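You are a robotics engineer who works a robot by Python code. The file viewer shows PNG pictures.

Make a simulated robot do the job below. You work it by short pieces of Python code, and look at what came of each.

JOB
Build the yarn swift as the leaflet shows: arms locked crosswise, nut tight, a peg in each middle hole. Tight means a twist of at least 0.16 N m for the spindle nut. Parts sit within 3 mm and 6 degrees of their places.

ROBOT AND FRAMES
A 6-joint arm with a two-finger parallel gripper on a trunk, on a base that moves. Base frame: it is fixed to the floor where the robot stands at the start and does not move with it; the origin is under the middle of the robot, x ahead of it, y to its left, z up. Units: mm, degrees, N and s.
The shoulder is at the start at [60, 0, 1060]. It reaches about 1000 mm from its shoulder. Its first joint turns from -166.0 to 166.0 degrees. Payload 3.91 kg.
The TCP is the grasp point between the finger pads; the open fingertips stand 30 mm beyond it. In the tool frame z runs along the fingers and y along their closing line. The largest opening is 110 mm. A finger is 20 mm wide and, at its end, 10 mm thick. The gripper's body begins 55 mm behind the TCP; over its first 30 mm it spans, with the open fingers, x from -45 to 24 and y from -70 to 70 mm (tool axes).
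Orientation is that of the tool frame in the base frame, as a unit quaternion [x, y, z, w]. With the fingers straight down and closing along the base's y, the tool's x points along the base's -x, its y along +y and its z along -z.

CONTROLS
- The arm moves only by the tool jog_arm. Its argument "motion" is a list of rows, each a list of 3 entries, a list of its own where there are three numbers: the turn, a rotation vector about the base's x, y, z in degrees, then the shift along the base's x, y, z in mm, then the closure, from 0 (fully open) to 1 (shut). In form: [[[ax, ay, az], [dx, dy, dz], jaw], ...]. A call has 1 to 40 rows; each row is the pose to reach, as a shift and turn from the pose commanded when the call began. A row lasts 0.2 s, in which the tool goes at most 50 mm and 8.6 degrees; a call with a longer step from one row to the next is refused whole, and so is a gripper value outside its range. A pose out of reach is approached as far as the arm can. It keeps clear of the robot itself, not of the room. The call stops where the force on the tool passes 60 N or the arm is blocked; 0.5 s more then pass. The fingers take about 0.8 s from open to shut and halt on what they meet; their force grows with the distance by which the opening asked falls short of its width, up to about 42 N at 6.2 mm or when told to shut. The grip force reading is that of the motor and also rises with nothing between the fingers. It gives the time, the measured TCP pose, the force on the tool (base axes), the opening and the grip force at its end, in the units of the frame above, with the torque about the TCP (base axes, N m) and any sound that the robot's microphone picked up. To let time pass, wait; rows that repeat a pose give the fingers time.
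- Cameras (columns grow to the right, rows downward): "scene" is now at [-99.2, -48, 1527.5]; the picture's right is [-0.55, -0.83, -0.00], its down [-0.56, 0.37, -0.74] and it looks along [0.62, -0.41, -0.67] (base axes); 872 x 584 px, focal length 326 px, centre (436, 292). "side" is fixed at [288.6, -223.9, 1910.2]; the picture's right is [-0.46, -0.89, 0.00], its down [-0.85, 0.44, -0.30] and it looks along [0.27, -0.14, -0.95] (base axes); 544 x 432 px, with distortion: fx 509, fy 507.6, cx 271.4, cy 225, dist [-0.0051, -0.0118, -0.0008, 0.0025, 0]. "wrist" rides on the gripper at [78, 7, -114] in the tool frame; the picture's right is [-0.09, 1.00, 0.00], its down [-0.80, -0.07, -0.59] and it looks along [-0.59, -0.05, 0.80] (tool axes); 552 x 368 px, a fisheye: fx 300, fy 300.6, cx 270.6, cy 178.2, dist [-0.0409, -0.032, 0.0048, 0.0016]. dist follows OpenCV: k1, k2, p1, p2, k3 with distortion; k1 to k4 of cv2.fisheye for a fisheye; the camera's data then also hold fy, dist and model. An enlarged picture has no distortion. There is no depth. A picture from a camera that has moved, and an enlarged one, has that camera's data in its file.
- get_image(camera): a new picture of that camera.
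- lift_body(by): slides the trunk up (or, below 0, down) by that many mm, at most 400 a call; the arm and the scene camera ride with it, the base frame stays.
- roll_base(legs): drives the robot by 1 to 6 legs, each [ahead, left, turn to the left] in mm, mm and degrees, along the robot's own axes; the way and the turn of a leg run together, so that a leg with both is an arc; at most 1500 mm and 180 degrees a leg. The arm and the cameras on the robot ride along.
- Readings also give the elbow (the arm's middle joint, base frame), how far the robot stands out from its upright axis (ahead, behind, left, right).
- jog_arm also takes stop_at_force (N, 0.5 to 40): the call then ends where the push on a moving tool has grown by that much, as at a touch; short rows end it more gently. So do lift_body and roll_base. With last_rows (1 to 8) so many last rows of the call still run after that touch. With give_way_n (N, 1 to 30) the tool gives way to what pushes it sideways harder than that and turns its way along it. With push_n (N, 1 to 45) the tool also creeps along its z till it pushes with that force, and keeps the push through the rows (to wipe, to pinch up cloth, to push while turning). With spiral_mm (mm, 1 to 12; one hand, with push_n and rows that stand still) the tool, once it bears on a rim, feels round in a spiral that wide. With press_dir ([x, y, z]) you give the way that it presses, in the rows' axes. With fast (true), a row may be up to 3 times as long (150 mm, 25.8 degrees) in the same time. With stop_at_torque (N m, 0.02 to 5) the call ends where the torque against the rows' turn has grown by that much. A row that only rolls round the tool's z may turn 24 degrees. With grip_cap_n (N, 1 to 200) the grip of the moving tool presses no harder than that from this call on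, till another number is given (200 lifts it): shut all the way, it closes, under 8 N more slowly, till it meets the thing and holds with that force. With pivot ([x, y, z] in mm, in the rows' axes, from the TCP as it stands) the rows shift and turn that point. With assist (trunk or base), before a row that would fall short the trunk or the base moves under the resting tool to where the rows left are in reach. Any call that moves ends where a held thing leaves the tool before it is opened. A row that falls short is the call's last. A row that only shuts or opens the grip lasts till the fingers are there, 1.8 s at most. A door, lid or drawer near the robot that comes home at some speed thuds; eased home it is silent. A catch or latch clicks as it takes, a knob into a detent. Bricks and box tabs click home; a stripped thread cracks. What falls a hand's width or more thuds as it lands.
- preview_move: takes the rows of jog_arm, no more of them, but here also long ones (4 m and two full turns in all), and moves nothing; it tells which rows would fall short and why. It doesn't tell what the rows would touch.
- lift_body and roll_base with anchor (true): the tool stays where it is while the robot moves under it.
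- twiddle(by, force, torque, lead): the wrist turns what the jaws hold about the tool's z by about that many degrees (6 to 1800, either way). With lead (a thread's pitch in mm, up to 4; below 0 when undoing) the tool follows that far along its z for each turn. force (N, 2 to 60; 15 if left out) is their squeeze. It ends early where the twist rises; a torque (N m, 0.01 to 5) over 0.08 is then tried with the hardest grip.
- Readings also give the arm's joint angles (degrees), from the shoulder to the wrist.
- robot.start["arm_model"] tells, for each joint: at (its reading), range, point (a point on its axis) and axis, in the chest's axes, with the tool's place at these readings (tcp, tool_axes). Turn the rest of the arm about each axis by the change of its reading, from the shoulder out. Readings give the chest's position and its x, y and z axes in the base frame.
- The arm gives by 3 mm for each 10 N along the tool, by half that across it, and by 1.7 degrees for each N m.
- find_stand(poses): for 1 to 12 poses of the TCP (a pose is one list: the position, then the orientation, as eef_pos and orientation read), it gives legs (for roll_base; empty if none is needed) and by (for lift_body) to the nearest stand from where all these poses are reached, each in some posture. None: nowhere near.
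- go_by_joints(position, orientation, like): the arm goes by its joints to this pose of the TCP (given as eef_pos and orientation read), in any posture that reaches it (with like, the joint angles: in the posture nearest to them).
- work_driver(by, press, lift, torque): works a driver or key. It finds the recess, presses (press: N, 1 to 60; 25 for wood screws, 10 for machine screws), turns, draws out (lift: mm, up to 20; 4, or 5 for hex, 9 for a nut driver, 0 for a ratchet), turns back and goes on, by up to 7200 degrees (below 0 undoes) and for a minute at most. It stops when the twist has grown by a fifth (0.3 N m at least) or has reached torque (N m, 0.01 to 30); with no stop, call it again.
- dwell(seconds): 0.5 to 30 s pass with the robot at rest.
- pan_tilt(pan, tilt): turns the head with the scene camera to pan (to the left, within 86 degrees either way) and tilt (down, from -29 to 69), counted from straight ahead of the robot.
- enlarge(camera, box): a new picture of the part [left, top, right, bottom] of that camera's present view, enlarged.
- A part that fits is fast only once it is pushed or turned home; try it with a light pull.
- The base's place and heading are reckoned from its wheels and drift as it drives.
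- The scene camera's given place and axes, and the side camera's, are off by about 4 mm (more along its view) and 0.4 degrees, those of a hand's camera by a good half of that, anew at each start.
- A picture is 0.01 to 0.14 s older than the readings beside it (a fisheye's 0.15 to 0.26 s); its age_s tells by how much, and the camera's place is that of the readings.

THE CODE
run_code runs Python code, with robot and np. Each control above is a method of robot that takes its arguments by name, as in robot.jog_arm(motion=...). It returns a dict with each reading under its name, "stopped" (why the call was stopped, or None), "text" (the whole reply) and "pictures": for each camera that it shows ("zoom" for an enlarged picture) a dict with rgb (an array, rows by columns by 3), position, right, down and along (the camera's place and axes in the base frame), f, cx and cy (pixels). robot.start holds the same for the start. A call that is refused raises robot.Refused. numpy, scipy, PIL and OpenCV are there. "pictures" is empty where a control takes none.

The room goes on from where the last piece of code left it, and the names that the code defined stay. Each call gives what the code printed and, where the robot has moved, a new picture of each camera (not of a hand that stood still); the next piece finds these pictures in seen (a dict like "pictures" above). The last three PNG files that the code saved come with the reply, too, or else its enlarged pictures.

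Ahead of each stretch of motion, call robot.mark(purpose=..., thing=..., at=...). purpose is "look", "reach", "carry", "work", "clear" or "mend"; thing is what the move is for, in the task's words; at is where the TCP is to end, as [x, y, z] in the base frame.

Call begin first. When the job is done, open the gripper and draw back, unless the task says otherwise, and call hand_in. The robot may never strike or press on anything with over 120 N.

Request:
begin()

```text
The code runs in /workdir/runs/start0.
t: 0.0
eef_pos: [341.5, -274.9, 1087.8]
orientation: [0.0, 1.0, 0.0, 0.001]
ft_force: [-0.1, 0.4, 0.4]
wrist_torque: [0.04, -0.03, 0.0]
gripper_width: 110.2
gripper_force: 0.0
joint angles: [34.7, 17.2, 0.0, 96.9, 0.0, 65.9, -34.8]
elbow: [128.6, -45.3, 1487.4]
trunk travel left (down, up): [-475.0, 65.0]
robot x, y, heading: [-1.0, 0.3, 0.1]
stands out: [434.0, 280.0, 280.0, 345.0]
chest position: [0.3, -0.7, 1060.6]
chest axes: [[1.0, 0.0, -0.0003], [0.0, 1.0, 0.0007], [0.0003, -0.0007, 1.0]]
head pan, tilt: [-33.7, 42.0]
at 0 s; pictures: scene, wrist, side
```

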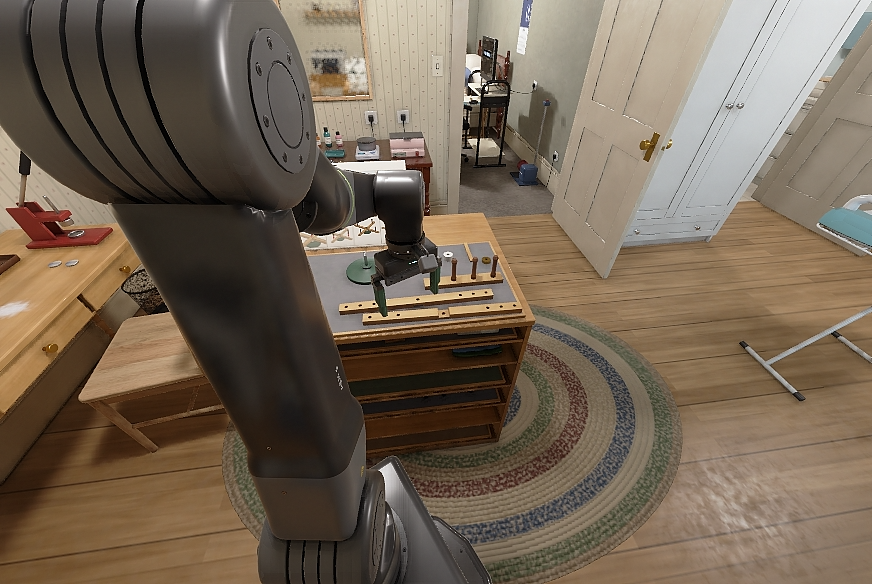

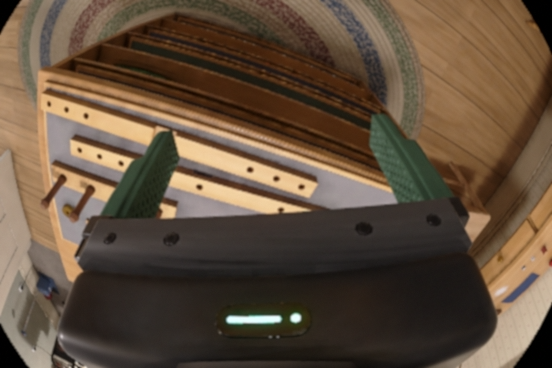

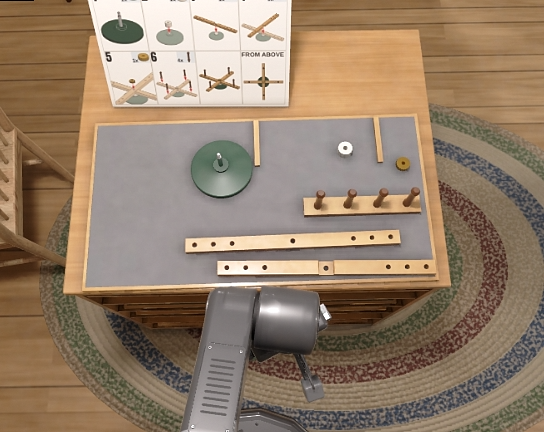

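```python
import numpy as np, cv2
from PIL import Image
print(robot.start.keys())
print(robot.start['arm_model'])
for k,p in robot.start['pictures'].items():
    print(k,{a:b for a,b in p.items() if a!='rgb'})
r=robot.enlarge(camera='side',box=[90,0,300,110])
Image.fromarray(r['pictures']['zoom']['rgb']).save('a.png')
print({a:b for a,b in r['pictures']['zoom'].items() if a!='rgb'}, r['pictures']['zoom']['rgb'].shape)
r=robot.enlarge(camera='side',box=[170,110,450,290])
Image.fromarray(r['pictures']['zoom']['rgb']).save('b.png')
r=robot.enlarge(camera='scene',box=[290,150,540,350])
Image.fromarray(r['pictures']['zoom']['rgb']).save('c.png')
```

```text
dict_keys(['stopped', 'text', 't', 'eef_pos', 'orientation', 'ft_force', 'wrist_torque', 'gripper_width', 'gripper_force', 'joint angles', 'elbow', 'trunk travel left (down, up)', 'robot x, y, heading', 'stands out', 'chest position', 'chest axes', 'head pan, tilt', 'pictures', 'arm_model'])
{'at': [34.75, 17.19, 0.0, 96.87, 0.0, 65.94, -34.75], 'range': [[-164.0, 164.0], [-84.0, 118.0], [0.0, 0.0], [2.0, 152.0], [-164.0, 164.0], [-115.0, 115.0], [-172.0, 172.0]], 'point': [[59.7, 0.6, -179.9], [59.6, 0.8, 0.1], [90.9, -20.9, 123.4], [124.7, -44.1, 425.8], [194.4, -92.5, 333.2], [341.0, -273.5, 233.6], [341.0, -273.6, 163.6]], 'axis': [[0.0003, -0.0007, -1.0], [0.57, 0.8216, -0.0004], [0.0, 0.0, 0.0], [0.57, 0.8216, -0.0004], [0.7504, -0.5208, -0.407], [0.57, 0.8217, -0.0005], [0.0003, -0.0008, -1.0]], 'slides': [False, False, False, False, False, False, False], 'tcp': [341.0, -273.7, 28.6], 'tool_axes': [[-1.0, -0.0001, -0.0003], [-0.0001, 1.0, -0.0008], [0.0003, -0.0008, -1.0]]}
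scene {'position': array([ -99.2,  -48. , 1527.5]), 'right': array([-5.548e-01, -8.320e-01, -4.000e-04]), 'down': array([-0.5569,  0.3717, -0.7428]), 'along': array([ 0.6181, -0.4119, -0.6695]), 'f': 325.9, 'cx': 436.0, 'cy': 292.0, 'age_s': 0.028}
wrist {'position': array([ 264.8, -266.6, 1201.7]), 'right': array([8.820e-02, 9.961e-01, 8.000e-04]), 'down': array([ 0.8001, -0.0714,  0.5956]), 'along': array([ 0.5933, -0.0519, -0.8032]), 'f': 300.0, 'cx': 270.6, 'cy': 178.2, 'fy': 300.6, 'dist': array([-0.0409, -0.032 ,  0.0048,  0.0016]), 'model': 'fisheye', 'age_s': 0.203}
side {'position': array([ 288.6, -223.9, 1910.2]), 'right': array([-0.4621, -0.8868,  0.    ]), 'down': array([-0.8453,  0.4405, -0.3024]), 'along': array([ 0.2682, -0.1397, -0.9532]), 'f': 509.0, 'cx': 271.4, 'cy': 225.0, 'fy': 507.6, 'dist': array([-0.0051, -0.0118, -0.0008,  0.0025,  0.    ]), 'model': 'radial', 'age_s': 0.063}
{'position': array([ 288.6, -223.9, 1910.2]), 'right': array([-0.4621, -0.8868,  0.    ]), 'down': array([-0.8453,  0.4405, -0.3024]), 'along': array([ 0.2682, -0.1397, -0.9532]), 'f': 1312.2, 'cx': 470.4, 'cy': 584.5, 'age_s': 0.063} (435, 544, 3)
at 0 s; pictures: a.png, b.png, c.png
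```

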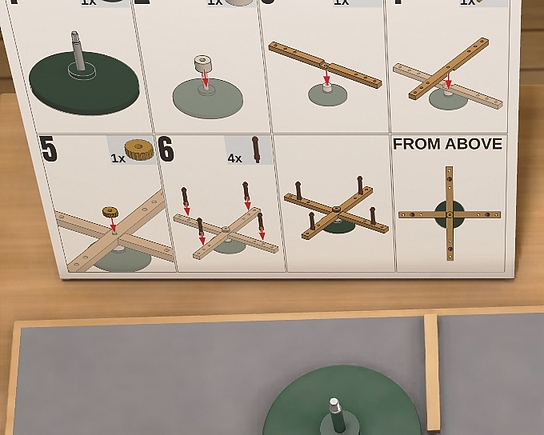

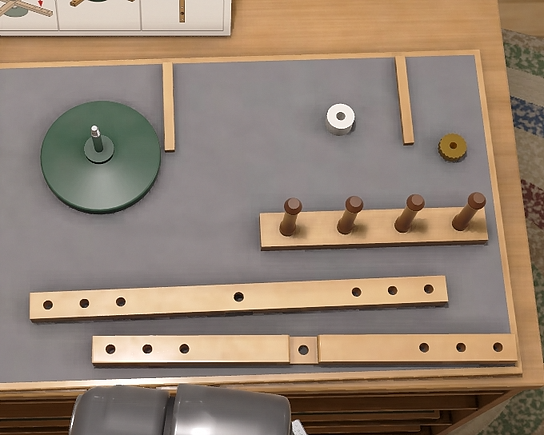

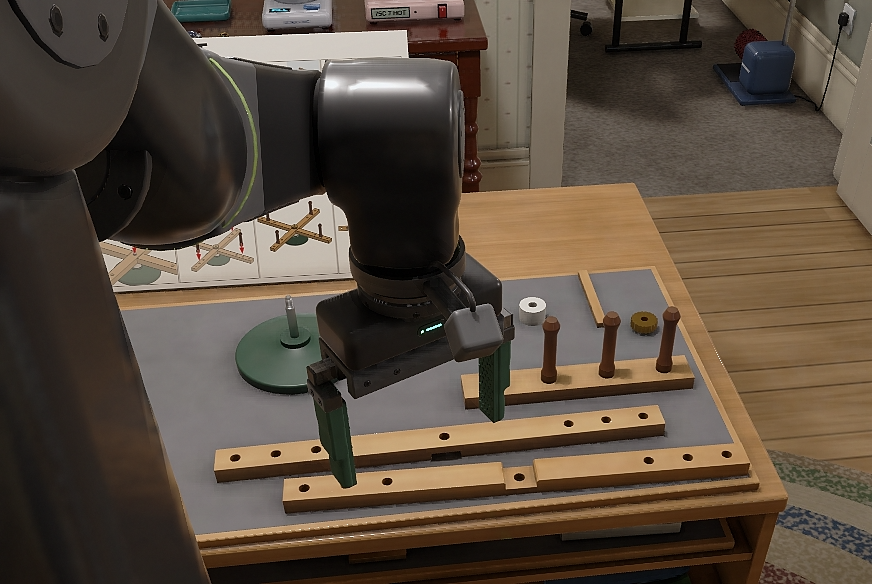

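```python
Z={}
def zoom(cam,box,name=None,scale=1):
    r=robot.enlarge(camera=cam,box=box)
    p=r['pictures']['zoom']
    if name:
        im=Image.fromarray(p['rgb'])
        if scale!=1: im=im.resize((int(im.width*scale),int(im.height*scale)),Image.LANCZOS)
        im.save(name)
    return p
zoom('side',[95,0,195,55],'a.png',2)
zoom('side',[190,0,295,55],'b.png',2)
zoom('side',[195,48,295,110],'c.png',2)
```

```text
at 0 s; pictures: a.png, b.png, c.png
```

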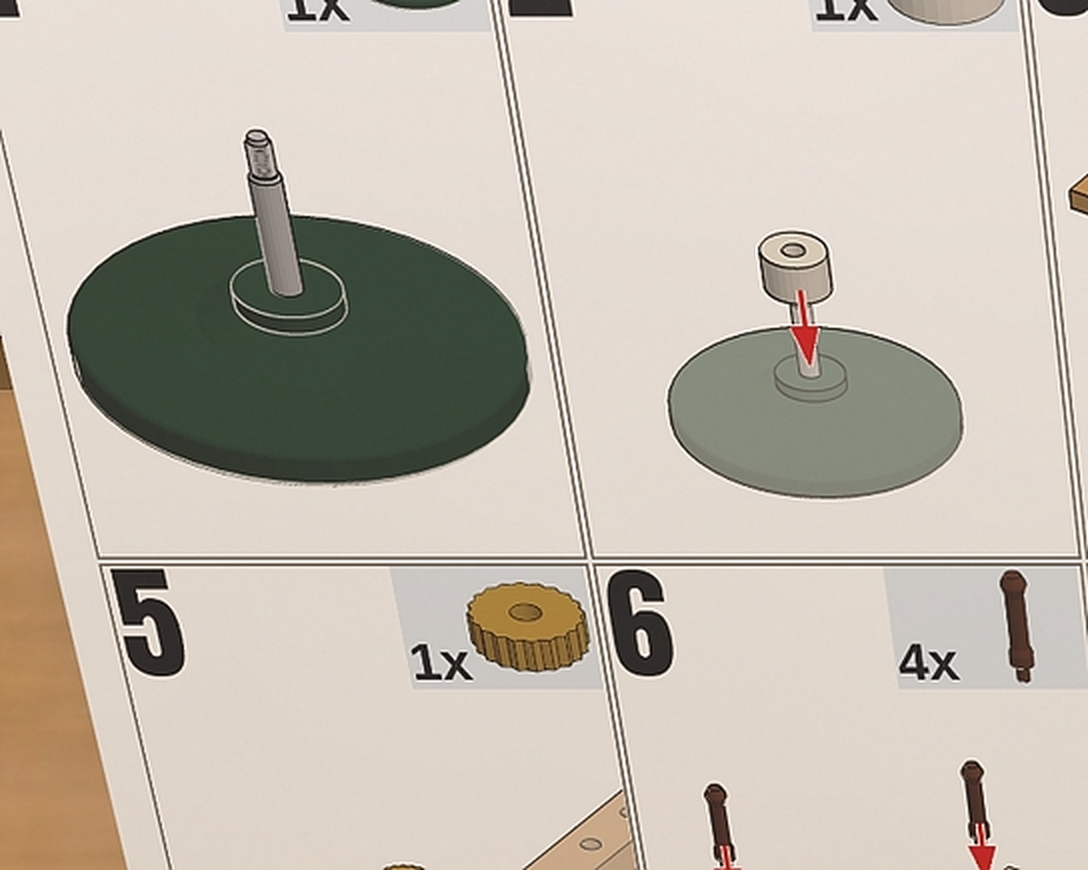

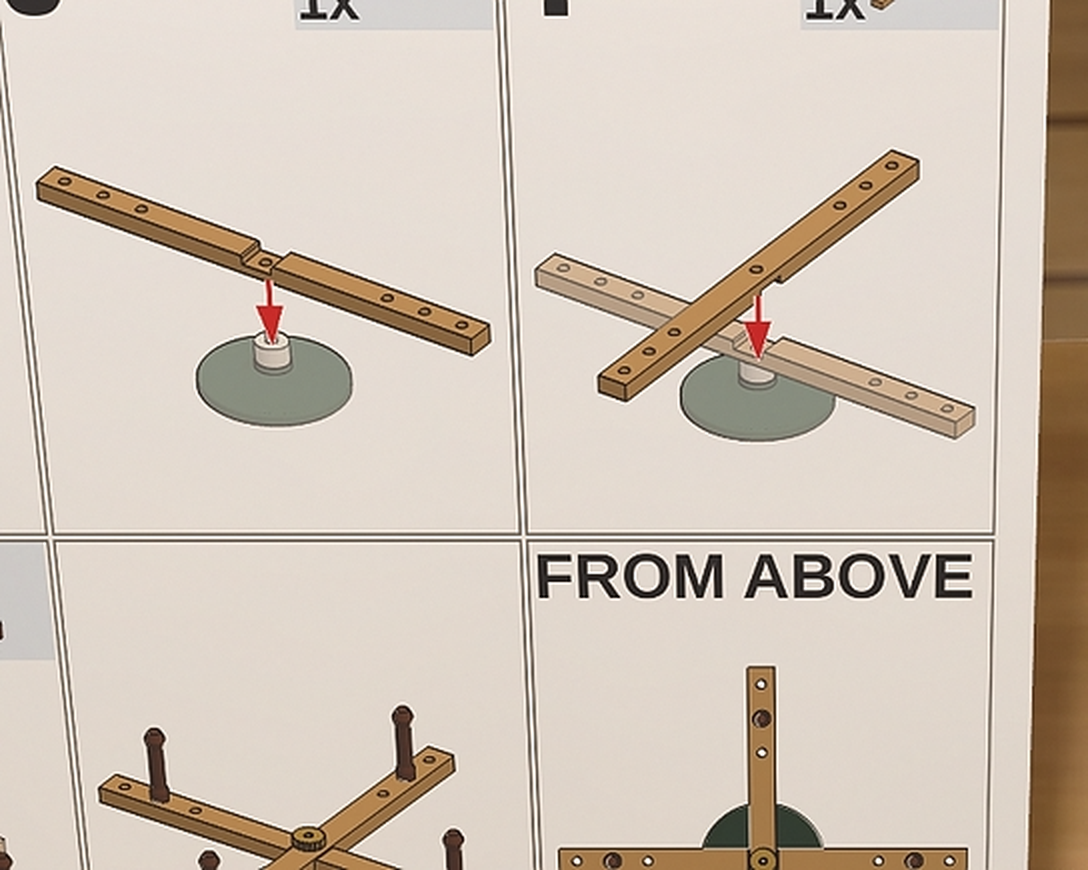

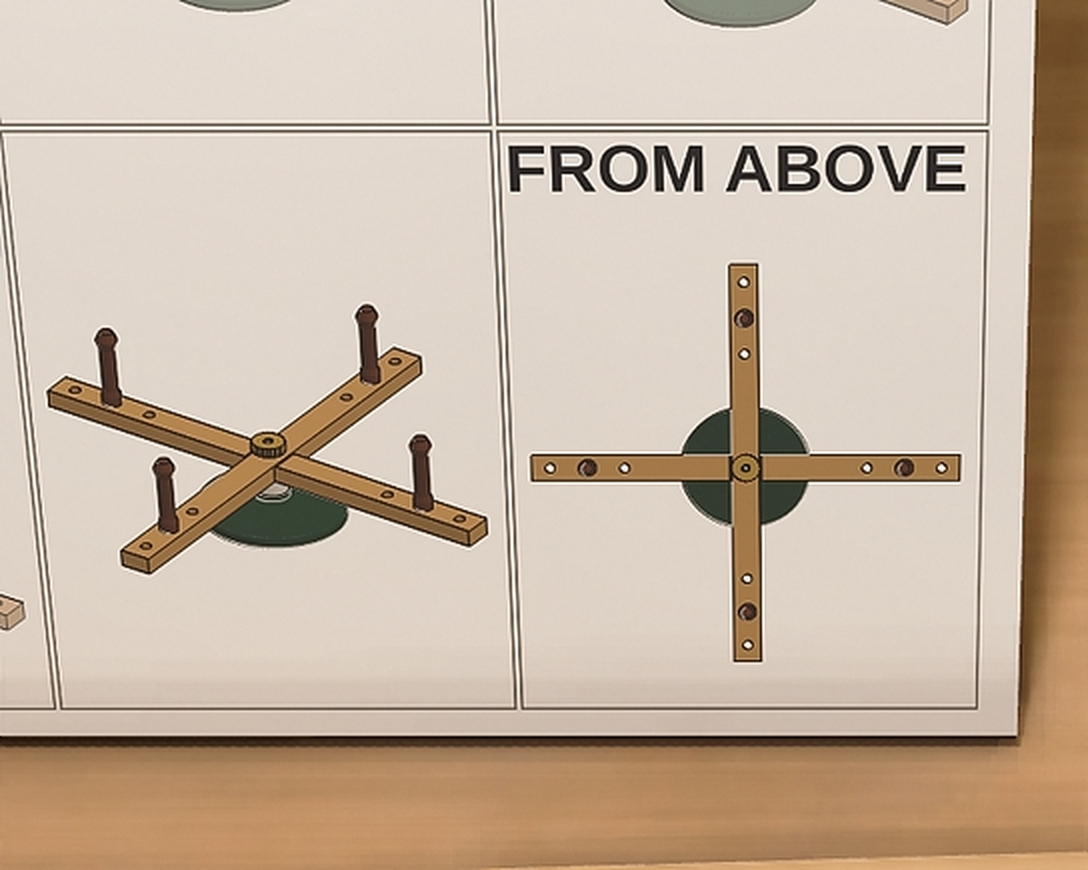

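```python
def ray(p,u,v):
    if p.get('model')=='fisheye':
        K=np.array([[p['f'],0,p['cx']],[0,p['fy'],p['cy']],[0,0,1.]])
        x,y=cv2.fisheye.undistortPoints(np.array([[[u,v]]],float),K,np.array(p['dist'],float))[0,0]
    elif p.get('model')=='radial':
        K=np.array([[p['f'],0,p['cx']],[0,p['fy'],p['cy']],[0,0,1.]])
        x,y=cv2.undistortPoints(np.array([[[u,v]]],float),K,np.array(p['dist'],float))[0,0]
    else:
        x=(u-p['cx'])/p['f'];y=(v-p['cy'])/p.get('fy',p['f'])
    d=np.array(p['right'])*x+np.array(p['down'])*y+np.array(p['along'])
    return np.array(p['position'],float),d/np.linalg.norm(d)
def onz(p,u,v,z):
    o,d=ray(p,u,v); return o+d*(z-o[2])/d[2]
def tri(*obs):
    A=np.zeros((3,3));b=np.zeros(3);R=[]
    for p,u,v in obs:
        o,d=ray(p,u,v);M=np.eye(3)-np.outer(d,d);A+=M;b+=M@o;R.append((o,M))
    X=np.linalg.solve(A,b)
    return X,[round(float(np.linalg.norm(M@(X-o))),2) for o,M in R]
def proj(p,X):
    d=np.array(X,float)-p['position']
    c=np.array([d@p['right'],d@p['down'],d@p['along']])
    if p.get('model')=='fisheye':
        K=np.array([[p['f'],0,p['cx']],[0,p['fy'],p['cy']],[0,0,1.]])
        return cv2.fisheye.projectPoints(c.reshape(1,1,3),np.zeros(3),np.zeros(3),K,np.array(p['dist'],float))[0][0,0]
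    if p.get('model')=='radial':
        K=np.array([[p['f'],0,p['cx']],[0,p['fy'],p['cy']],[0,0,1.]])
        return cv2.projectPoints(c.reshape(1,1,3),np.zeros(3),np.zeros(3),K,np.array(p['dist'],float))[0][0,0]
    return np.array([p['cx']+p['f']*c[0]/c[2],p['cy']+p.get('fy',p['f'])*c[1]/c[2]])
np.set_printoptions(precision=2,suppress=True)
Z['s1']=zoom('side',[325,125,425,205],'a.png',2)
Z['c1']=zoom('scene',[430,235,510,289],'b.png',1)
Z['s2']=zoom('side',[177,130,267,202],'c.png',2)
for k in Z: print(k,Z[k]['rgb'].shape,Z[k]['f'],Z[k]['cx'],Z[k]['cy'])
```

```text
s1 (435, 544, 3) 2761.9 -289.3 543.7
c1 (584, 872, 3) 3524.2 68.3 616.4
s2 (435, 544, 3) 3068.1 570.1 574.3
at 0 s; pictures: a.png, b.png, c.png
```

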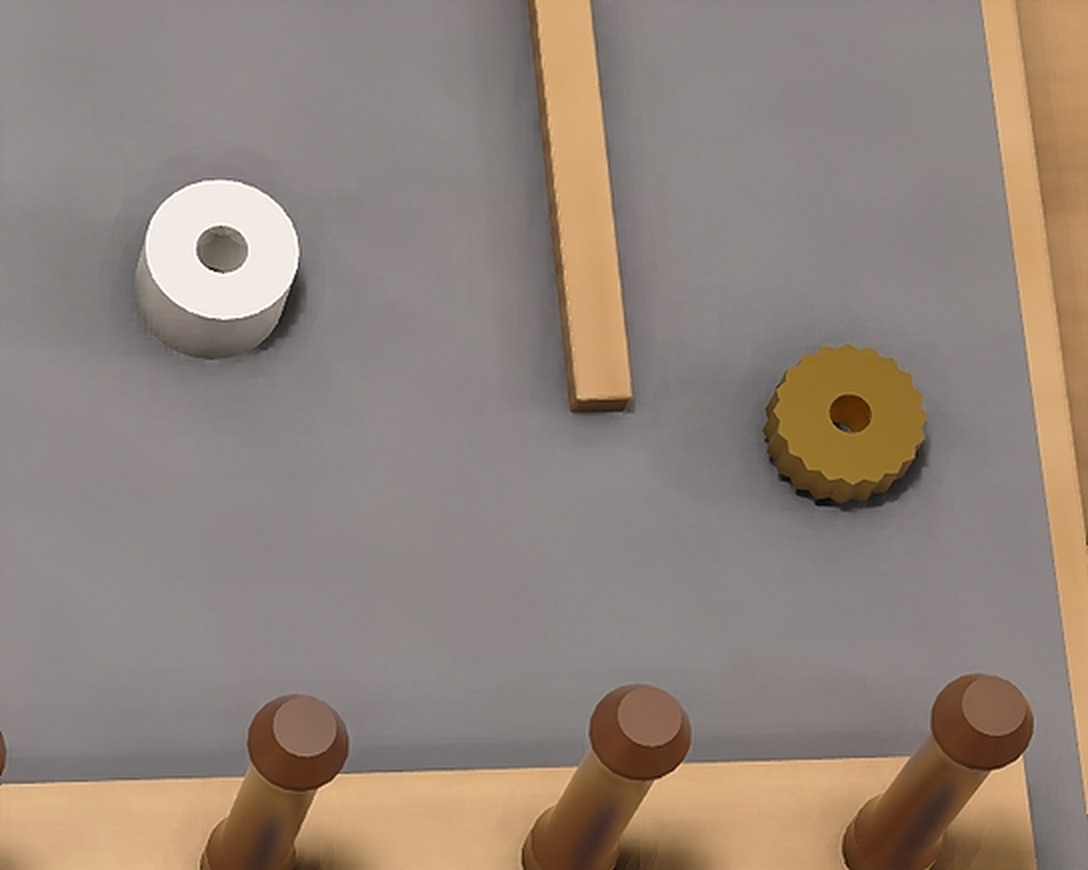

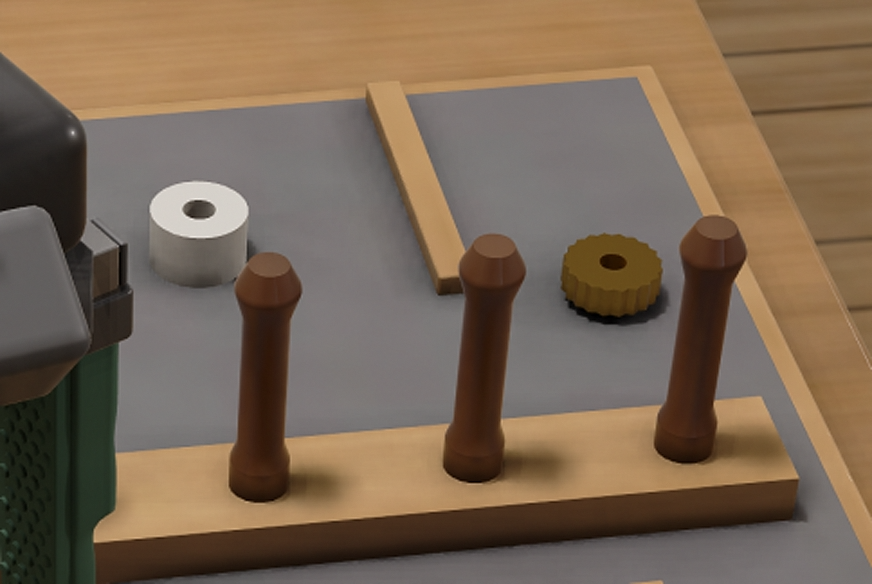

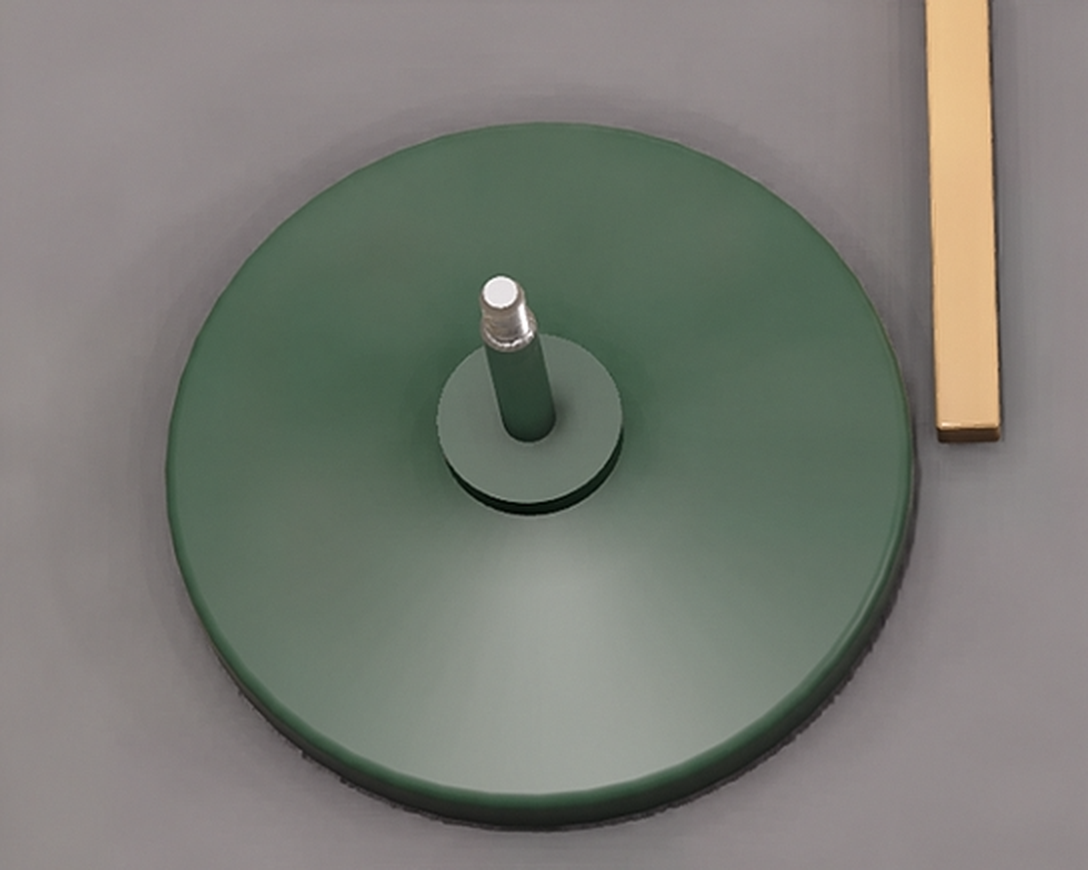

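```python
Z['c2']=zoom('scene',[335,235,415,289],'a.png',1)
Z['c3']=zoom('scene',[335,275,435,342],'b.png',1)
Z['c4']=zoom('scene',[425,275,525,342],'c.png',1)
```

```text
at 0 s; pictures: a.png, b.png, c.png
```

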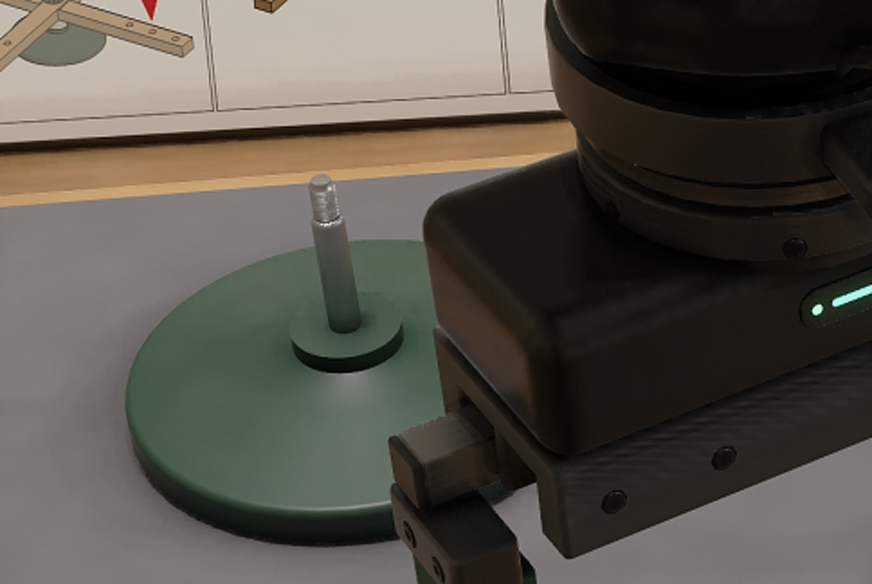

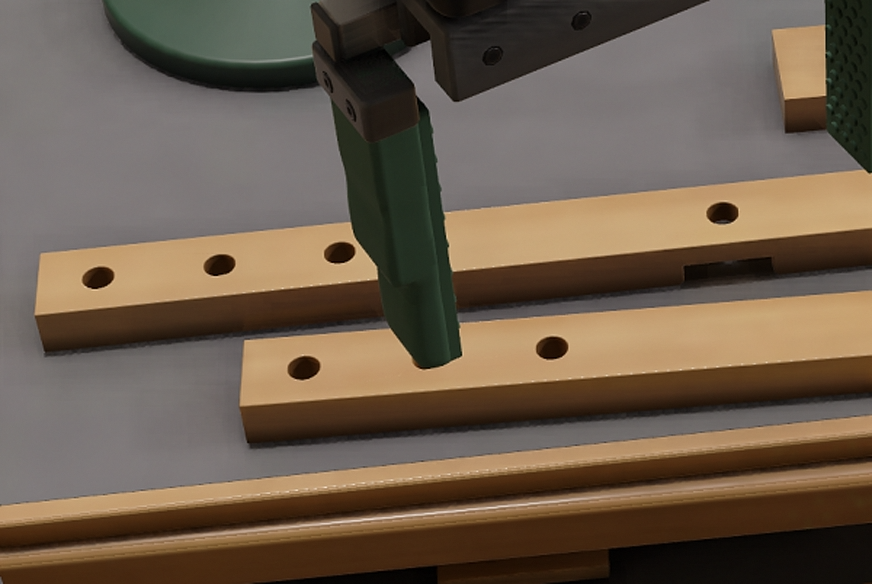

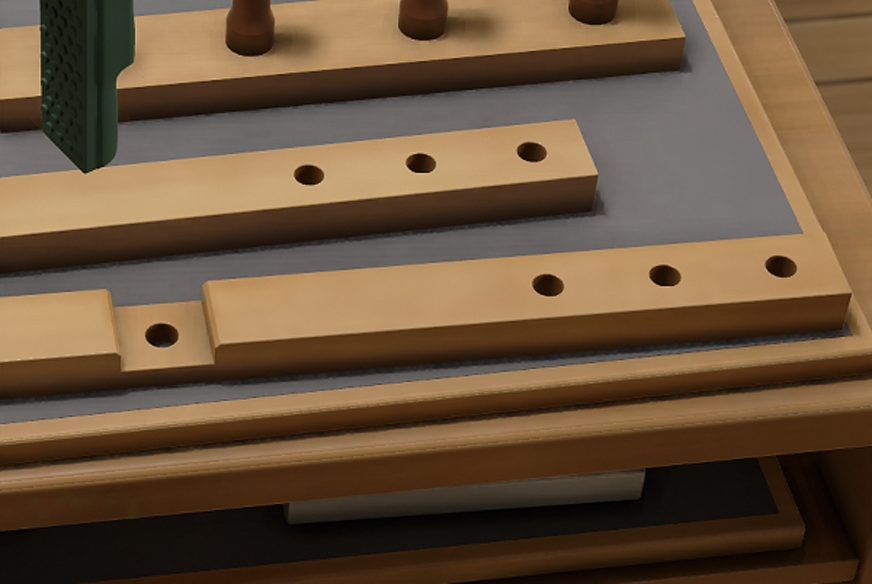

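```python
Z['s3']=zoom('side',[177,205,277,285],'a.png',2)
Z['s4']=zoom('side',[270,185,390,281],'b.png',2)
Z['s5']=zoom('side',[335,185,455,281],'c.png',2)
```

```text
at 0 s; pictures: a.png, b.png, c.png
```

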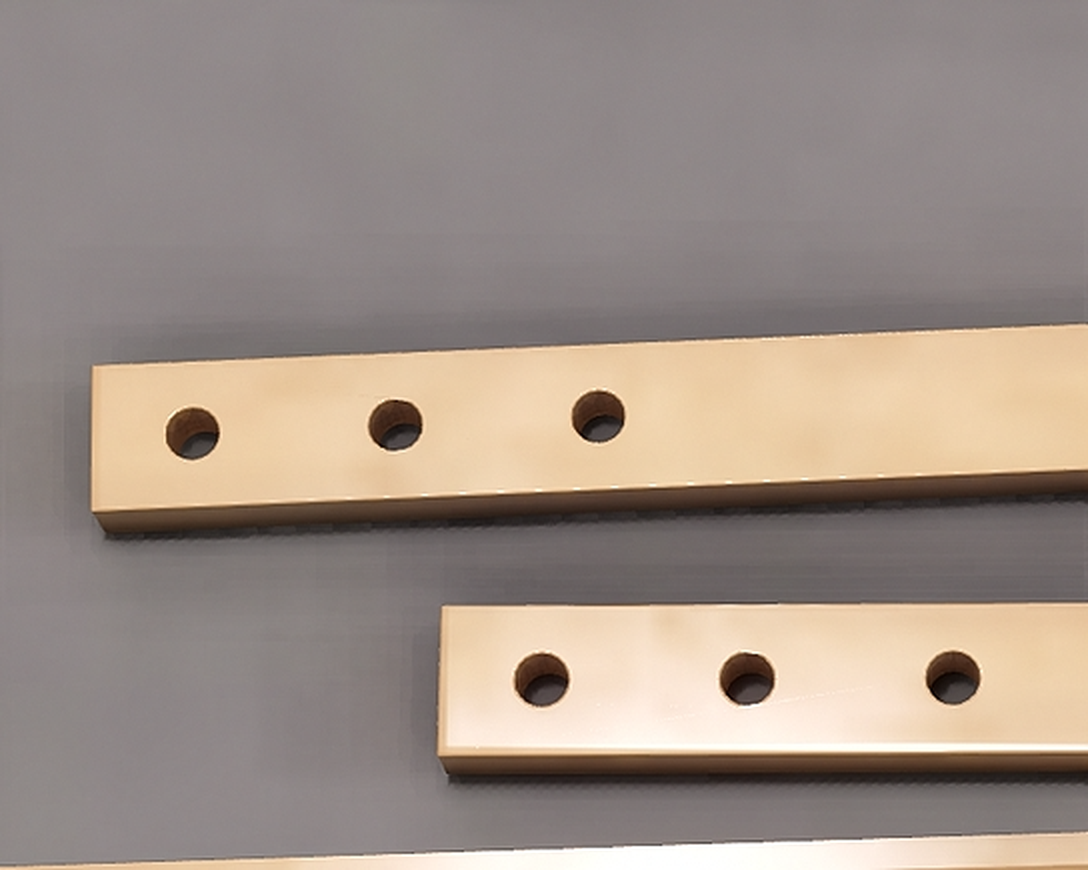

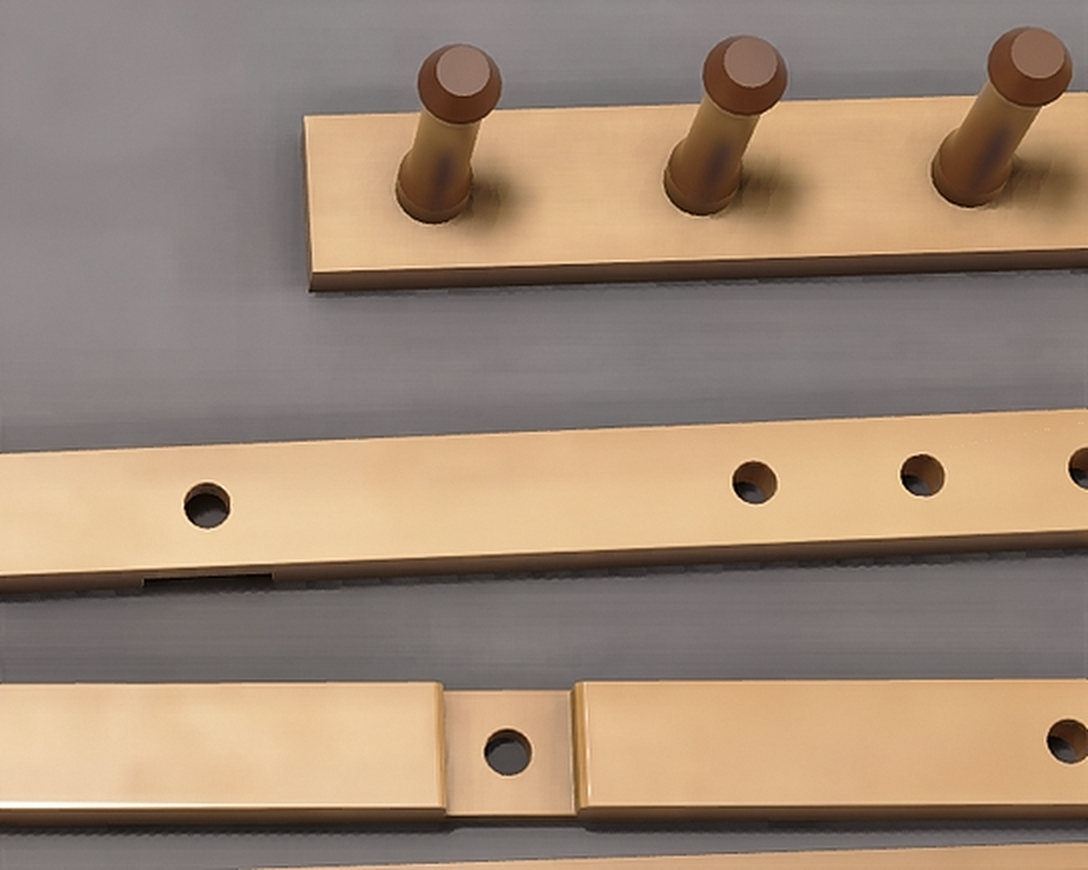

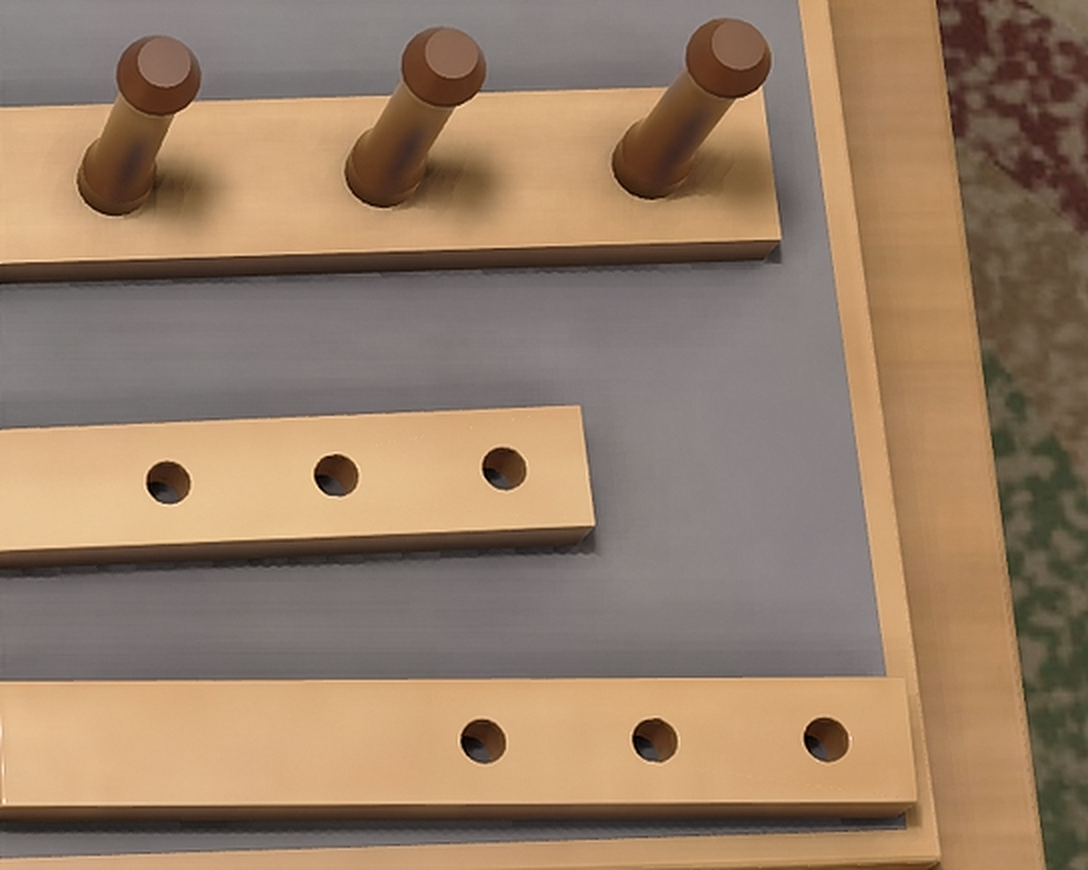

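```python
def S(k,u,v): return (Z[k],u/2,v/2)
def C(k,u,v): return (Z[k],u,v)
obs={
'spacer':(S('s1',222,249),C('c1',199,209)),
'nut':(S('s1',850,413),C('c1',613,261)),
'peg2':(S('s1',304,727),C('c1',268,265)),
'peg3':(S('s1',650,716),C('c1',492,246)),
'peg4':(S('s1',994,706),C('c1',714,227)),
'sp_top':(S('s2',500,293),C('c2',320.5,180)),
'sp_collar':(S('s2',530,418),C('c2',346,324)),
'B_l3':(S('s3',192,433),C('c3',98,277)),
'B_l2':(S('s3',395,425),C('c3',219.5,265)),
'B_l1':(S('s3',598,416),C('c3',339.5,252.5)),
'B_c':(S('s4',207,505),C('c3',722.5,213)),
'B_r1':(S('s5',168,483),C('c4',309,174.5)),
'B_r2':(S('s5',336,476),C('c4',421,163)),
'B_r3':(S('s5',504,469),C('c4',531.5,152)),
'A_l3':(S('s3',541,679),C('c3',303.5,367.5)),
'A_l1':(S('s3',953,678),C('c3',552,347.5)),
'A_c':(S('s4',508,752),C('c4',161.5,335)),
'A_r1':(S('s5',483,741),C('c4',548,285)),
'A_r2':(S('s5',655,740),C('c4',665,275.5)),
'A_r3':(S('s5',826,740),C('c4',781,266.5)),
'B_lcorner_top':(S('s3',93,512),C('c3',35,316)),
'B_lcorner_bot':(S('s3',106,534),C('c3',44,351)),
'A_lcorner_top':(S('s3',438,756),C('c3',240,406)),
'A_lcorner_bot':(S('s3',448,774),C('c3',248,443)),
'A_lcorner_far':(S('s3',442,606),C('c3',244,340)),
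'rack_r_top':(S('s5',780,239),C('c1',798,478)),
'rack_r_bot':(S('s5',766,259),C('c1',796,515)),
}
P={}
for k,o in obs.items():
    X,e=tri(*o);P[k]=X;print(k,X,e)
for a,b in [('B_l3','B_r3'),('A_l3','A_r3'),('B_l3','B_l2'),('B_l2','B_r2'),('A_lcorner_top','A_lcorner_far'),('peg2','peg4')]:
    d=P[b]-P[a];print(a,b,np.linalg.norm(d),np.degrees(np.arctan2(d[1],d[0])))
```

```text
spacer [ 676.11 -617.43  843.72] [0.39, 0.39]
nut [ 583.55 -718.74  837.56] [0.16, 0.16]
peg2 [ 552.52 -551.68  923.15] [0.17, 0.17]
peg3 [ 523.98 -611.46  923.04] [0.38, 0.38]
peg4 [ 495.2  -671.    923.21] [0.29, 0.29]
sp_top [ 765.57 -342.51  910.13] [0.65, 0.65]
sp_collar [ 766.13 -342.78  854.96] [0.79, 0.79]
B_l3 [ 626.15 -210.19  843.25] [0.86, 0.86]
B_l2 [ 608.89 -247.18  842.93] [0.7, 0.7]
B_l1 [ 591.77 -284.23  842.78] [0.62, 0.62]
B_c [ 535.67 -404.6   842.48] [0.21, 0.21]
B_r1 [ 479.29 -524.61  842.68] [0.07, 0.07]
B_r2 [ 462.03 -561.6   842.58] [0.17, 0.17]
B_r3 [ 444.84 -598.61  842.25] [0.15, 0.15]
A_l3 [ 548.52 -250.38  842.81] [0.64, 0.64]
A_l1 [ 510.9  -323.06  842.9 ] [0.33, 0.33]
A_c [ 450.44 -441.08  833.18] [0.08, 0.08]
A_r1 [ 389.62 -559.06  842.26] [0.33, 0.33]
A_r2 [ 370.92 -595.45  842.22] [0.39, 0.39]
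A_r3 [ 352.09 -631.53  842.24] [0.5, 0.5]
B_lcorner_top [ 620.64 -185.56  842.8 ] [1.06, 1.06]
B_lcorner_bot [ 620.46 -185.31  826.1 ] [1.15, 1.15]
A_lcorner_top [ 543.87 -225.57  843.14] [0.65, 0.65]
A_lcorner_bot [ 544.02 -225.68  824.99] [0.77, 0.77]
A_lcorner_far [ 570.92 -239.3   843.02] [0.78, 0.78]
rack_r_top [ 464.1  -690.27  840.52] [0.04, 0.04]
rack_r_bot [ 463.48 -691.11  825.71] [0.42, 0.42]
B_l3 B_r3 428.6582219117192 -115.02341914336706
A_l3 A_r3 428.7928484997363 -117.26367954127387
B_l3 B_l2 40.81963182617081 -115.01747120774465
B_l2 B_r2 347.03170692383486 -115.03687286158856
A_lcorner_top A_lcorner_far 30.33810940655724 -26.90322383660645
peg2 peg4 132.37531452530587 -115.66173579105703
at 0 s; pictures: none, as the robot has not moved
```

```python
Z['c5']=zoom('scene',[300,205,400,272],'a.png',1)
Z['s6']=zoom('side',[140,40,300,168],'b.png',2)
Z['c6']=zoom('scene',[340,380,540,584],'c.png',1)
```

```text
at 0 s; pictures: a.png, b.png, c.png
```

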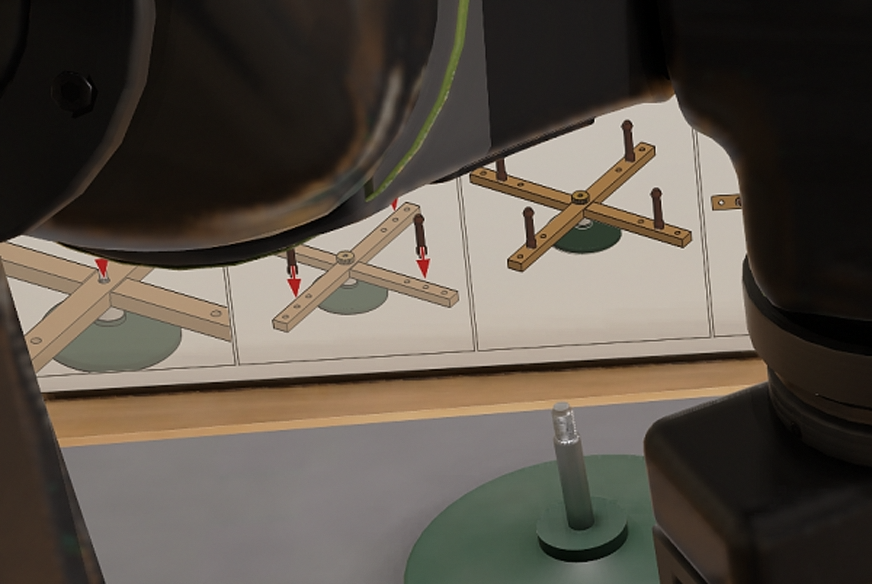

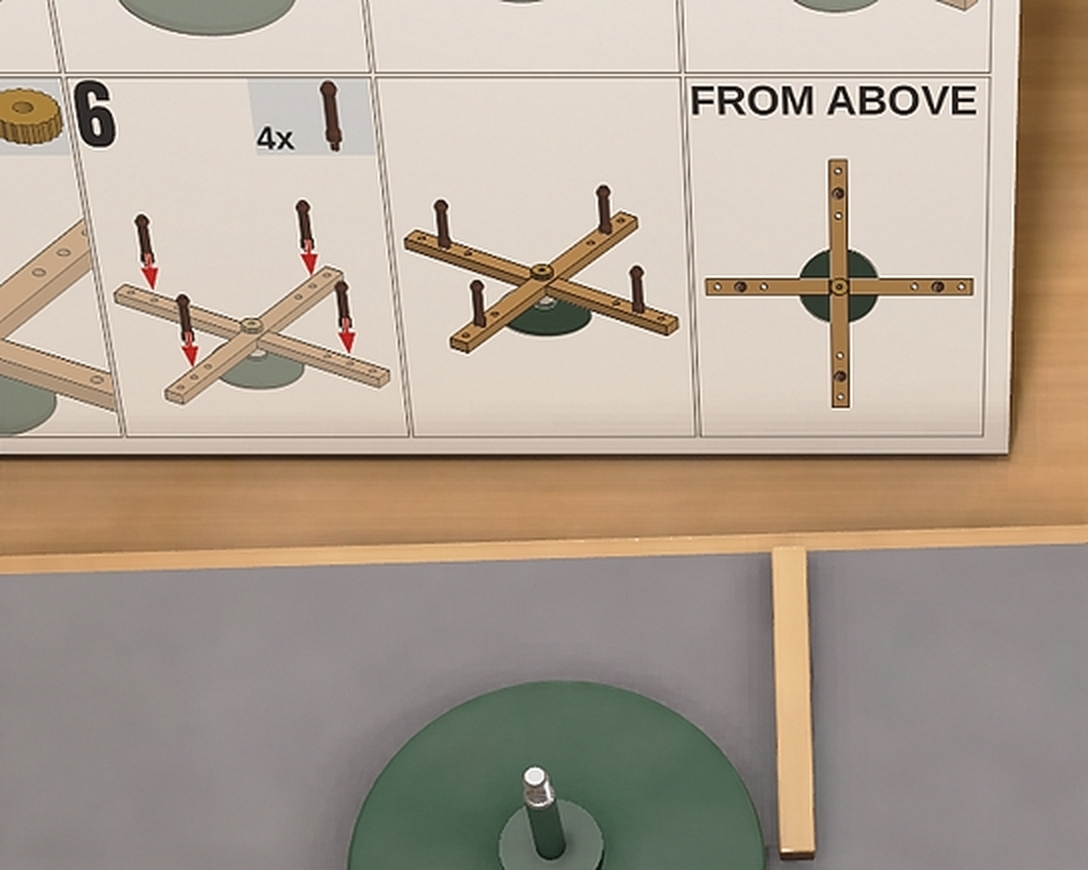

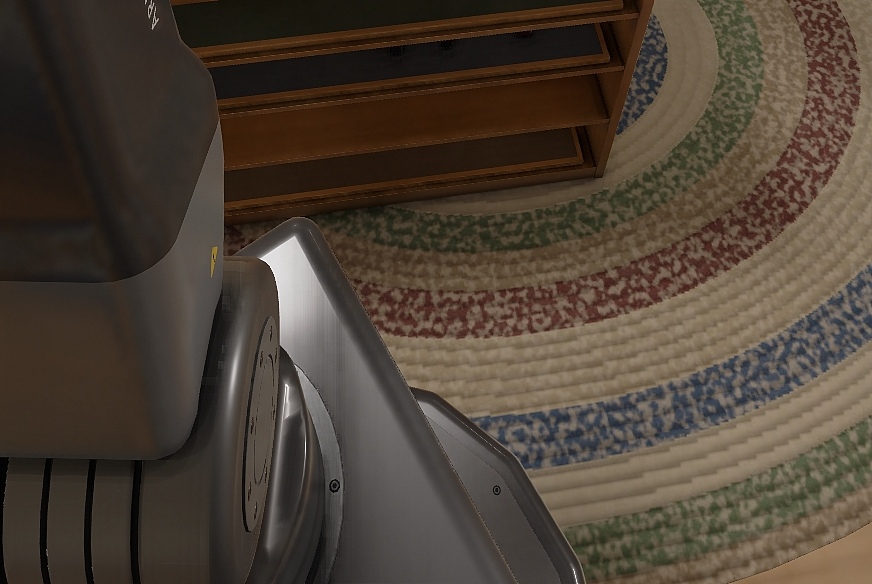

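```python
th=np.radians(-115.7)
U=np.array([np.cos(th),np.sin(th),0]);V=np.array([-U[1],U[0],0])
print(U,V)
def uv(X): return np.array([X@U,X@V,X[2]])
obs2={
'l_a':(S('s6',124,437),C('c5',237,365)),
'l_b':(S('s6',411,437),C('c5',476,351)),
'l_c':(S('s6',698,437),C('c5',712,337)),
'l_nut':(S('s6',542,270),C('c5',581,195)),
'l_pegtop':(S('s6',603,187),C('c5',627,121)),
'div_tip_top':(S('s1',631,399),C('c1',463,277)),
'div_tip_top_l':(S('s1',575,402),C('c1',437,279)),
'div_tip_bot_l':(S('s1',572,412),C('c1',438,294)),
'rim_corner_in':(S('s5',905,829),C('c4',851,336)),
}
for k,o in obs2.items():
    X,e=tri(*o);P[k]=X;print(k,X,uv(X),e)
for k in ['sp_top','spacer','nut','peg2','peg4','A_c','B_c','A_l3','A_r3','B_l3','B_r3','rack_r_top']: print(k,uv(P[k]))
print('peg1',uv(onz(Z['s4'],462/2,70/2,923.1)),onz(Z['s4'],462/2,70/2,923.1))
print('leaf r corner',uv(onz(Z['s6'],1008/2,453/2,825)))
print('rim back',uv(onz(Z['s6'],500/2,560/2,829)),uv(onz(Z['s6'],500/2,543/2,829)))
print('rim front',uv(onz(Z['s4'],700/2,857/2,829)),uv(onz(Z['s3'],900/2,838/2,829)))
sc=robot.start['pictures']['scene'];sd=robot.start['pictures']['side']
print('table corners',tri((sd,451,286),(sc,535,320)),tri((sd,419,30),(sc,484,213)))
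print(uv(tri((sd,451,286),(sc,535,320))[0]),uv(onz(sd,64,293,820)))
print('floor corner',uv(onz(Z['c6'],603,178,0)),uv(onz(Z['c6'],240,224,0)))
for a in [(167,470),(912,470),(545,123)]: print('disc',uv(onz(Z['s2'],a[0]/2,a[1]/2,836)))
print('div1',uv(onz(Z['s2'],938/2,428/2,833)))
```

```text
[-0.43 -0.9   0.  ] [ 0.9  -0.43  0.  ]
l_a [ 995.9  -279.96  822.51] [-179.62 1018.79  822.51] [1.23, 1.23]
l_b [ 948.47 -371.42  822.23] [ -76.63 1015.72  822.23] [1.09, 1.09]
l_c [ 900.92 -462.93  822.09] [  26.44 1012.55  822.09] [0.91, 0.91]
l_nut [ 952.61 -432.06  878.67] [ -23.79 1045.74  878.67] [0.73, 0.73]
l_pegtop [ 955.32 -459.23  905.16] [  -0.48 1059.96  905.16] [0.74, 0.74]
div_tip_top [ 610.89 -680.7   830.2 ] [348.45 845.65 830.2 ] [2.05, 2.05]
div_tip_top_l [ 614.93 -670.97  830.59] [337.93 845.08 830.59] [0.49, 0.49]
div_tip_bot_l [ 615.24 -672.11  823.74] [338.82 845.85 823.74] [0.39, 0.39]
rim_corner_in [ 326.02 -643.63  823.39] [438.58 572.89 823.39] [0.46, 0.46]
sp_top [-23.36 838.37 910.13]
spacer [263.15 876.98 843.72]
nut [394.58 837.52 837.56]
peg2 [257.5  737.11 923.15]
peg4 [389.88 737.2  923.21]
A_c [202.11 597.16 833.18]
B_c [132.28 658.14 842.48]
A_l3 [-12.26 602.83 842.81]
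A_r3 [416.37 591.13 842.24]
B_l3 [-82.14 655.36 843.25]
B_r3 [346.49 660.42 842.25]
rack_r_top [420.72 717.53 840.52]
peg1 [191.42 737.26 923.1 ] [ 581.32 -492.21  923.1 ]
leaf r corner [ 138.06 1000.82  825.  ]
rim back [-42.75 961.48 829.  ] [-42.77 968.21 829.  ]
rim front [246.79 571.09 829.  ] [ 58.36 571.49 829.  ]
table corners (array([ 293.17, -666.94,  810.66]), [0.56, 0.56]) (array([ 895.89, -972.86,  802.11]), [0.61, 0.61])
[473.83 553.39 810.66] [-366.22  562.31  820.  ]
floor corner [462.97 540.45  -0.  ] [-118.3  550.5    0. ]
disc [-93.43 839.1  836.  ]
disc [ 48.29 834.58 836.  ]
disc [-21.34 910.01 836.  ]
div1 [ 53.36 844.49 833.  ]
at 0 s; pictures: none, as the robot has not moved
```

```python
Z['s7']=zoom('side',[160,280,360,432],'a.png',2)
for z in (200,300,400):
    print(z,[onz(Z['c6'],*a,z)[:2] for a in [(412,388),(430,392),(520,465),(580,575)]])
print([onz(Z['c6'],*a,850)[:2] for a in [(300,218),(320,225),(535,584)]])
from scipy.spatial.transform import Rotation as Rot
def Rtool(yaw):
    # yaw = azimuth (deg) of the tool's +x (hand camera side); z down
    a=np.radians(yaw);x=np.array([np.cos(a),np.sin(a),0]);z=np.array([0,0,-1.]);y=np.cross(z,x)
    return Rot.from_matrix(np.stack([x,y,z],1))
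def W(u,v,z): return U*u+V*v+np.array([0,0,z])
poses=[list(W(*a))+list(Rtool(y).as_quat()) for a,y in [((263,877,860),155),((395,838,860),155),((-146,960,980),155),((99,960,980),155),((-23,838,880),155),((170,598,865),244),((390,737,930),155)]]
print(robot.find_stand(poses=[[float(x) for x in p] for p in poses])['text'])
```

```text
200 [array([ 175.02, -212.16]), array([ 159.57, -227.95]), array([  43.52, -274.29]), array([ -67.21, -269.04])]
300 [array([ 154.36, -199.79]), array([ 140.08, -214.39]), array([  32.77, -257.24]), array([ -69.62, -252.39])]
400 [array([ 133.7 , -187.42]), array([ 120.59, -200.84]), array([  22.02, -240.2 ]), array([ -72.03, -235.74])]
[array([ 168.03, -121.78]), array([ 156.23, -131.1 ]), array([ -72.11, -138.02])]
legs: [[150.0, -225.0, 0.0]]
by: 0.0
at 0 s; pictures: scene, wrist, side, a.png
```

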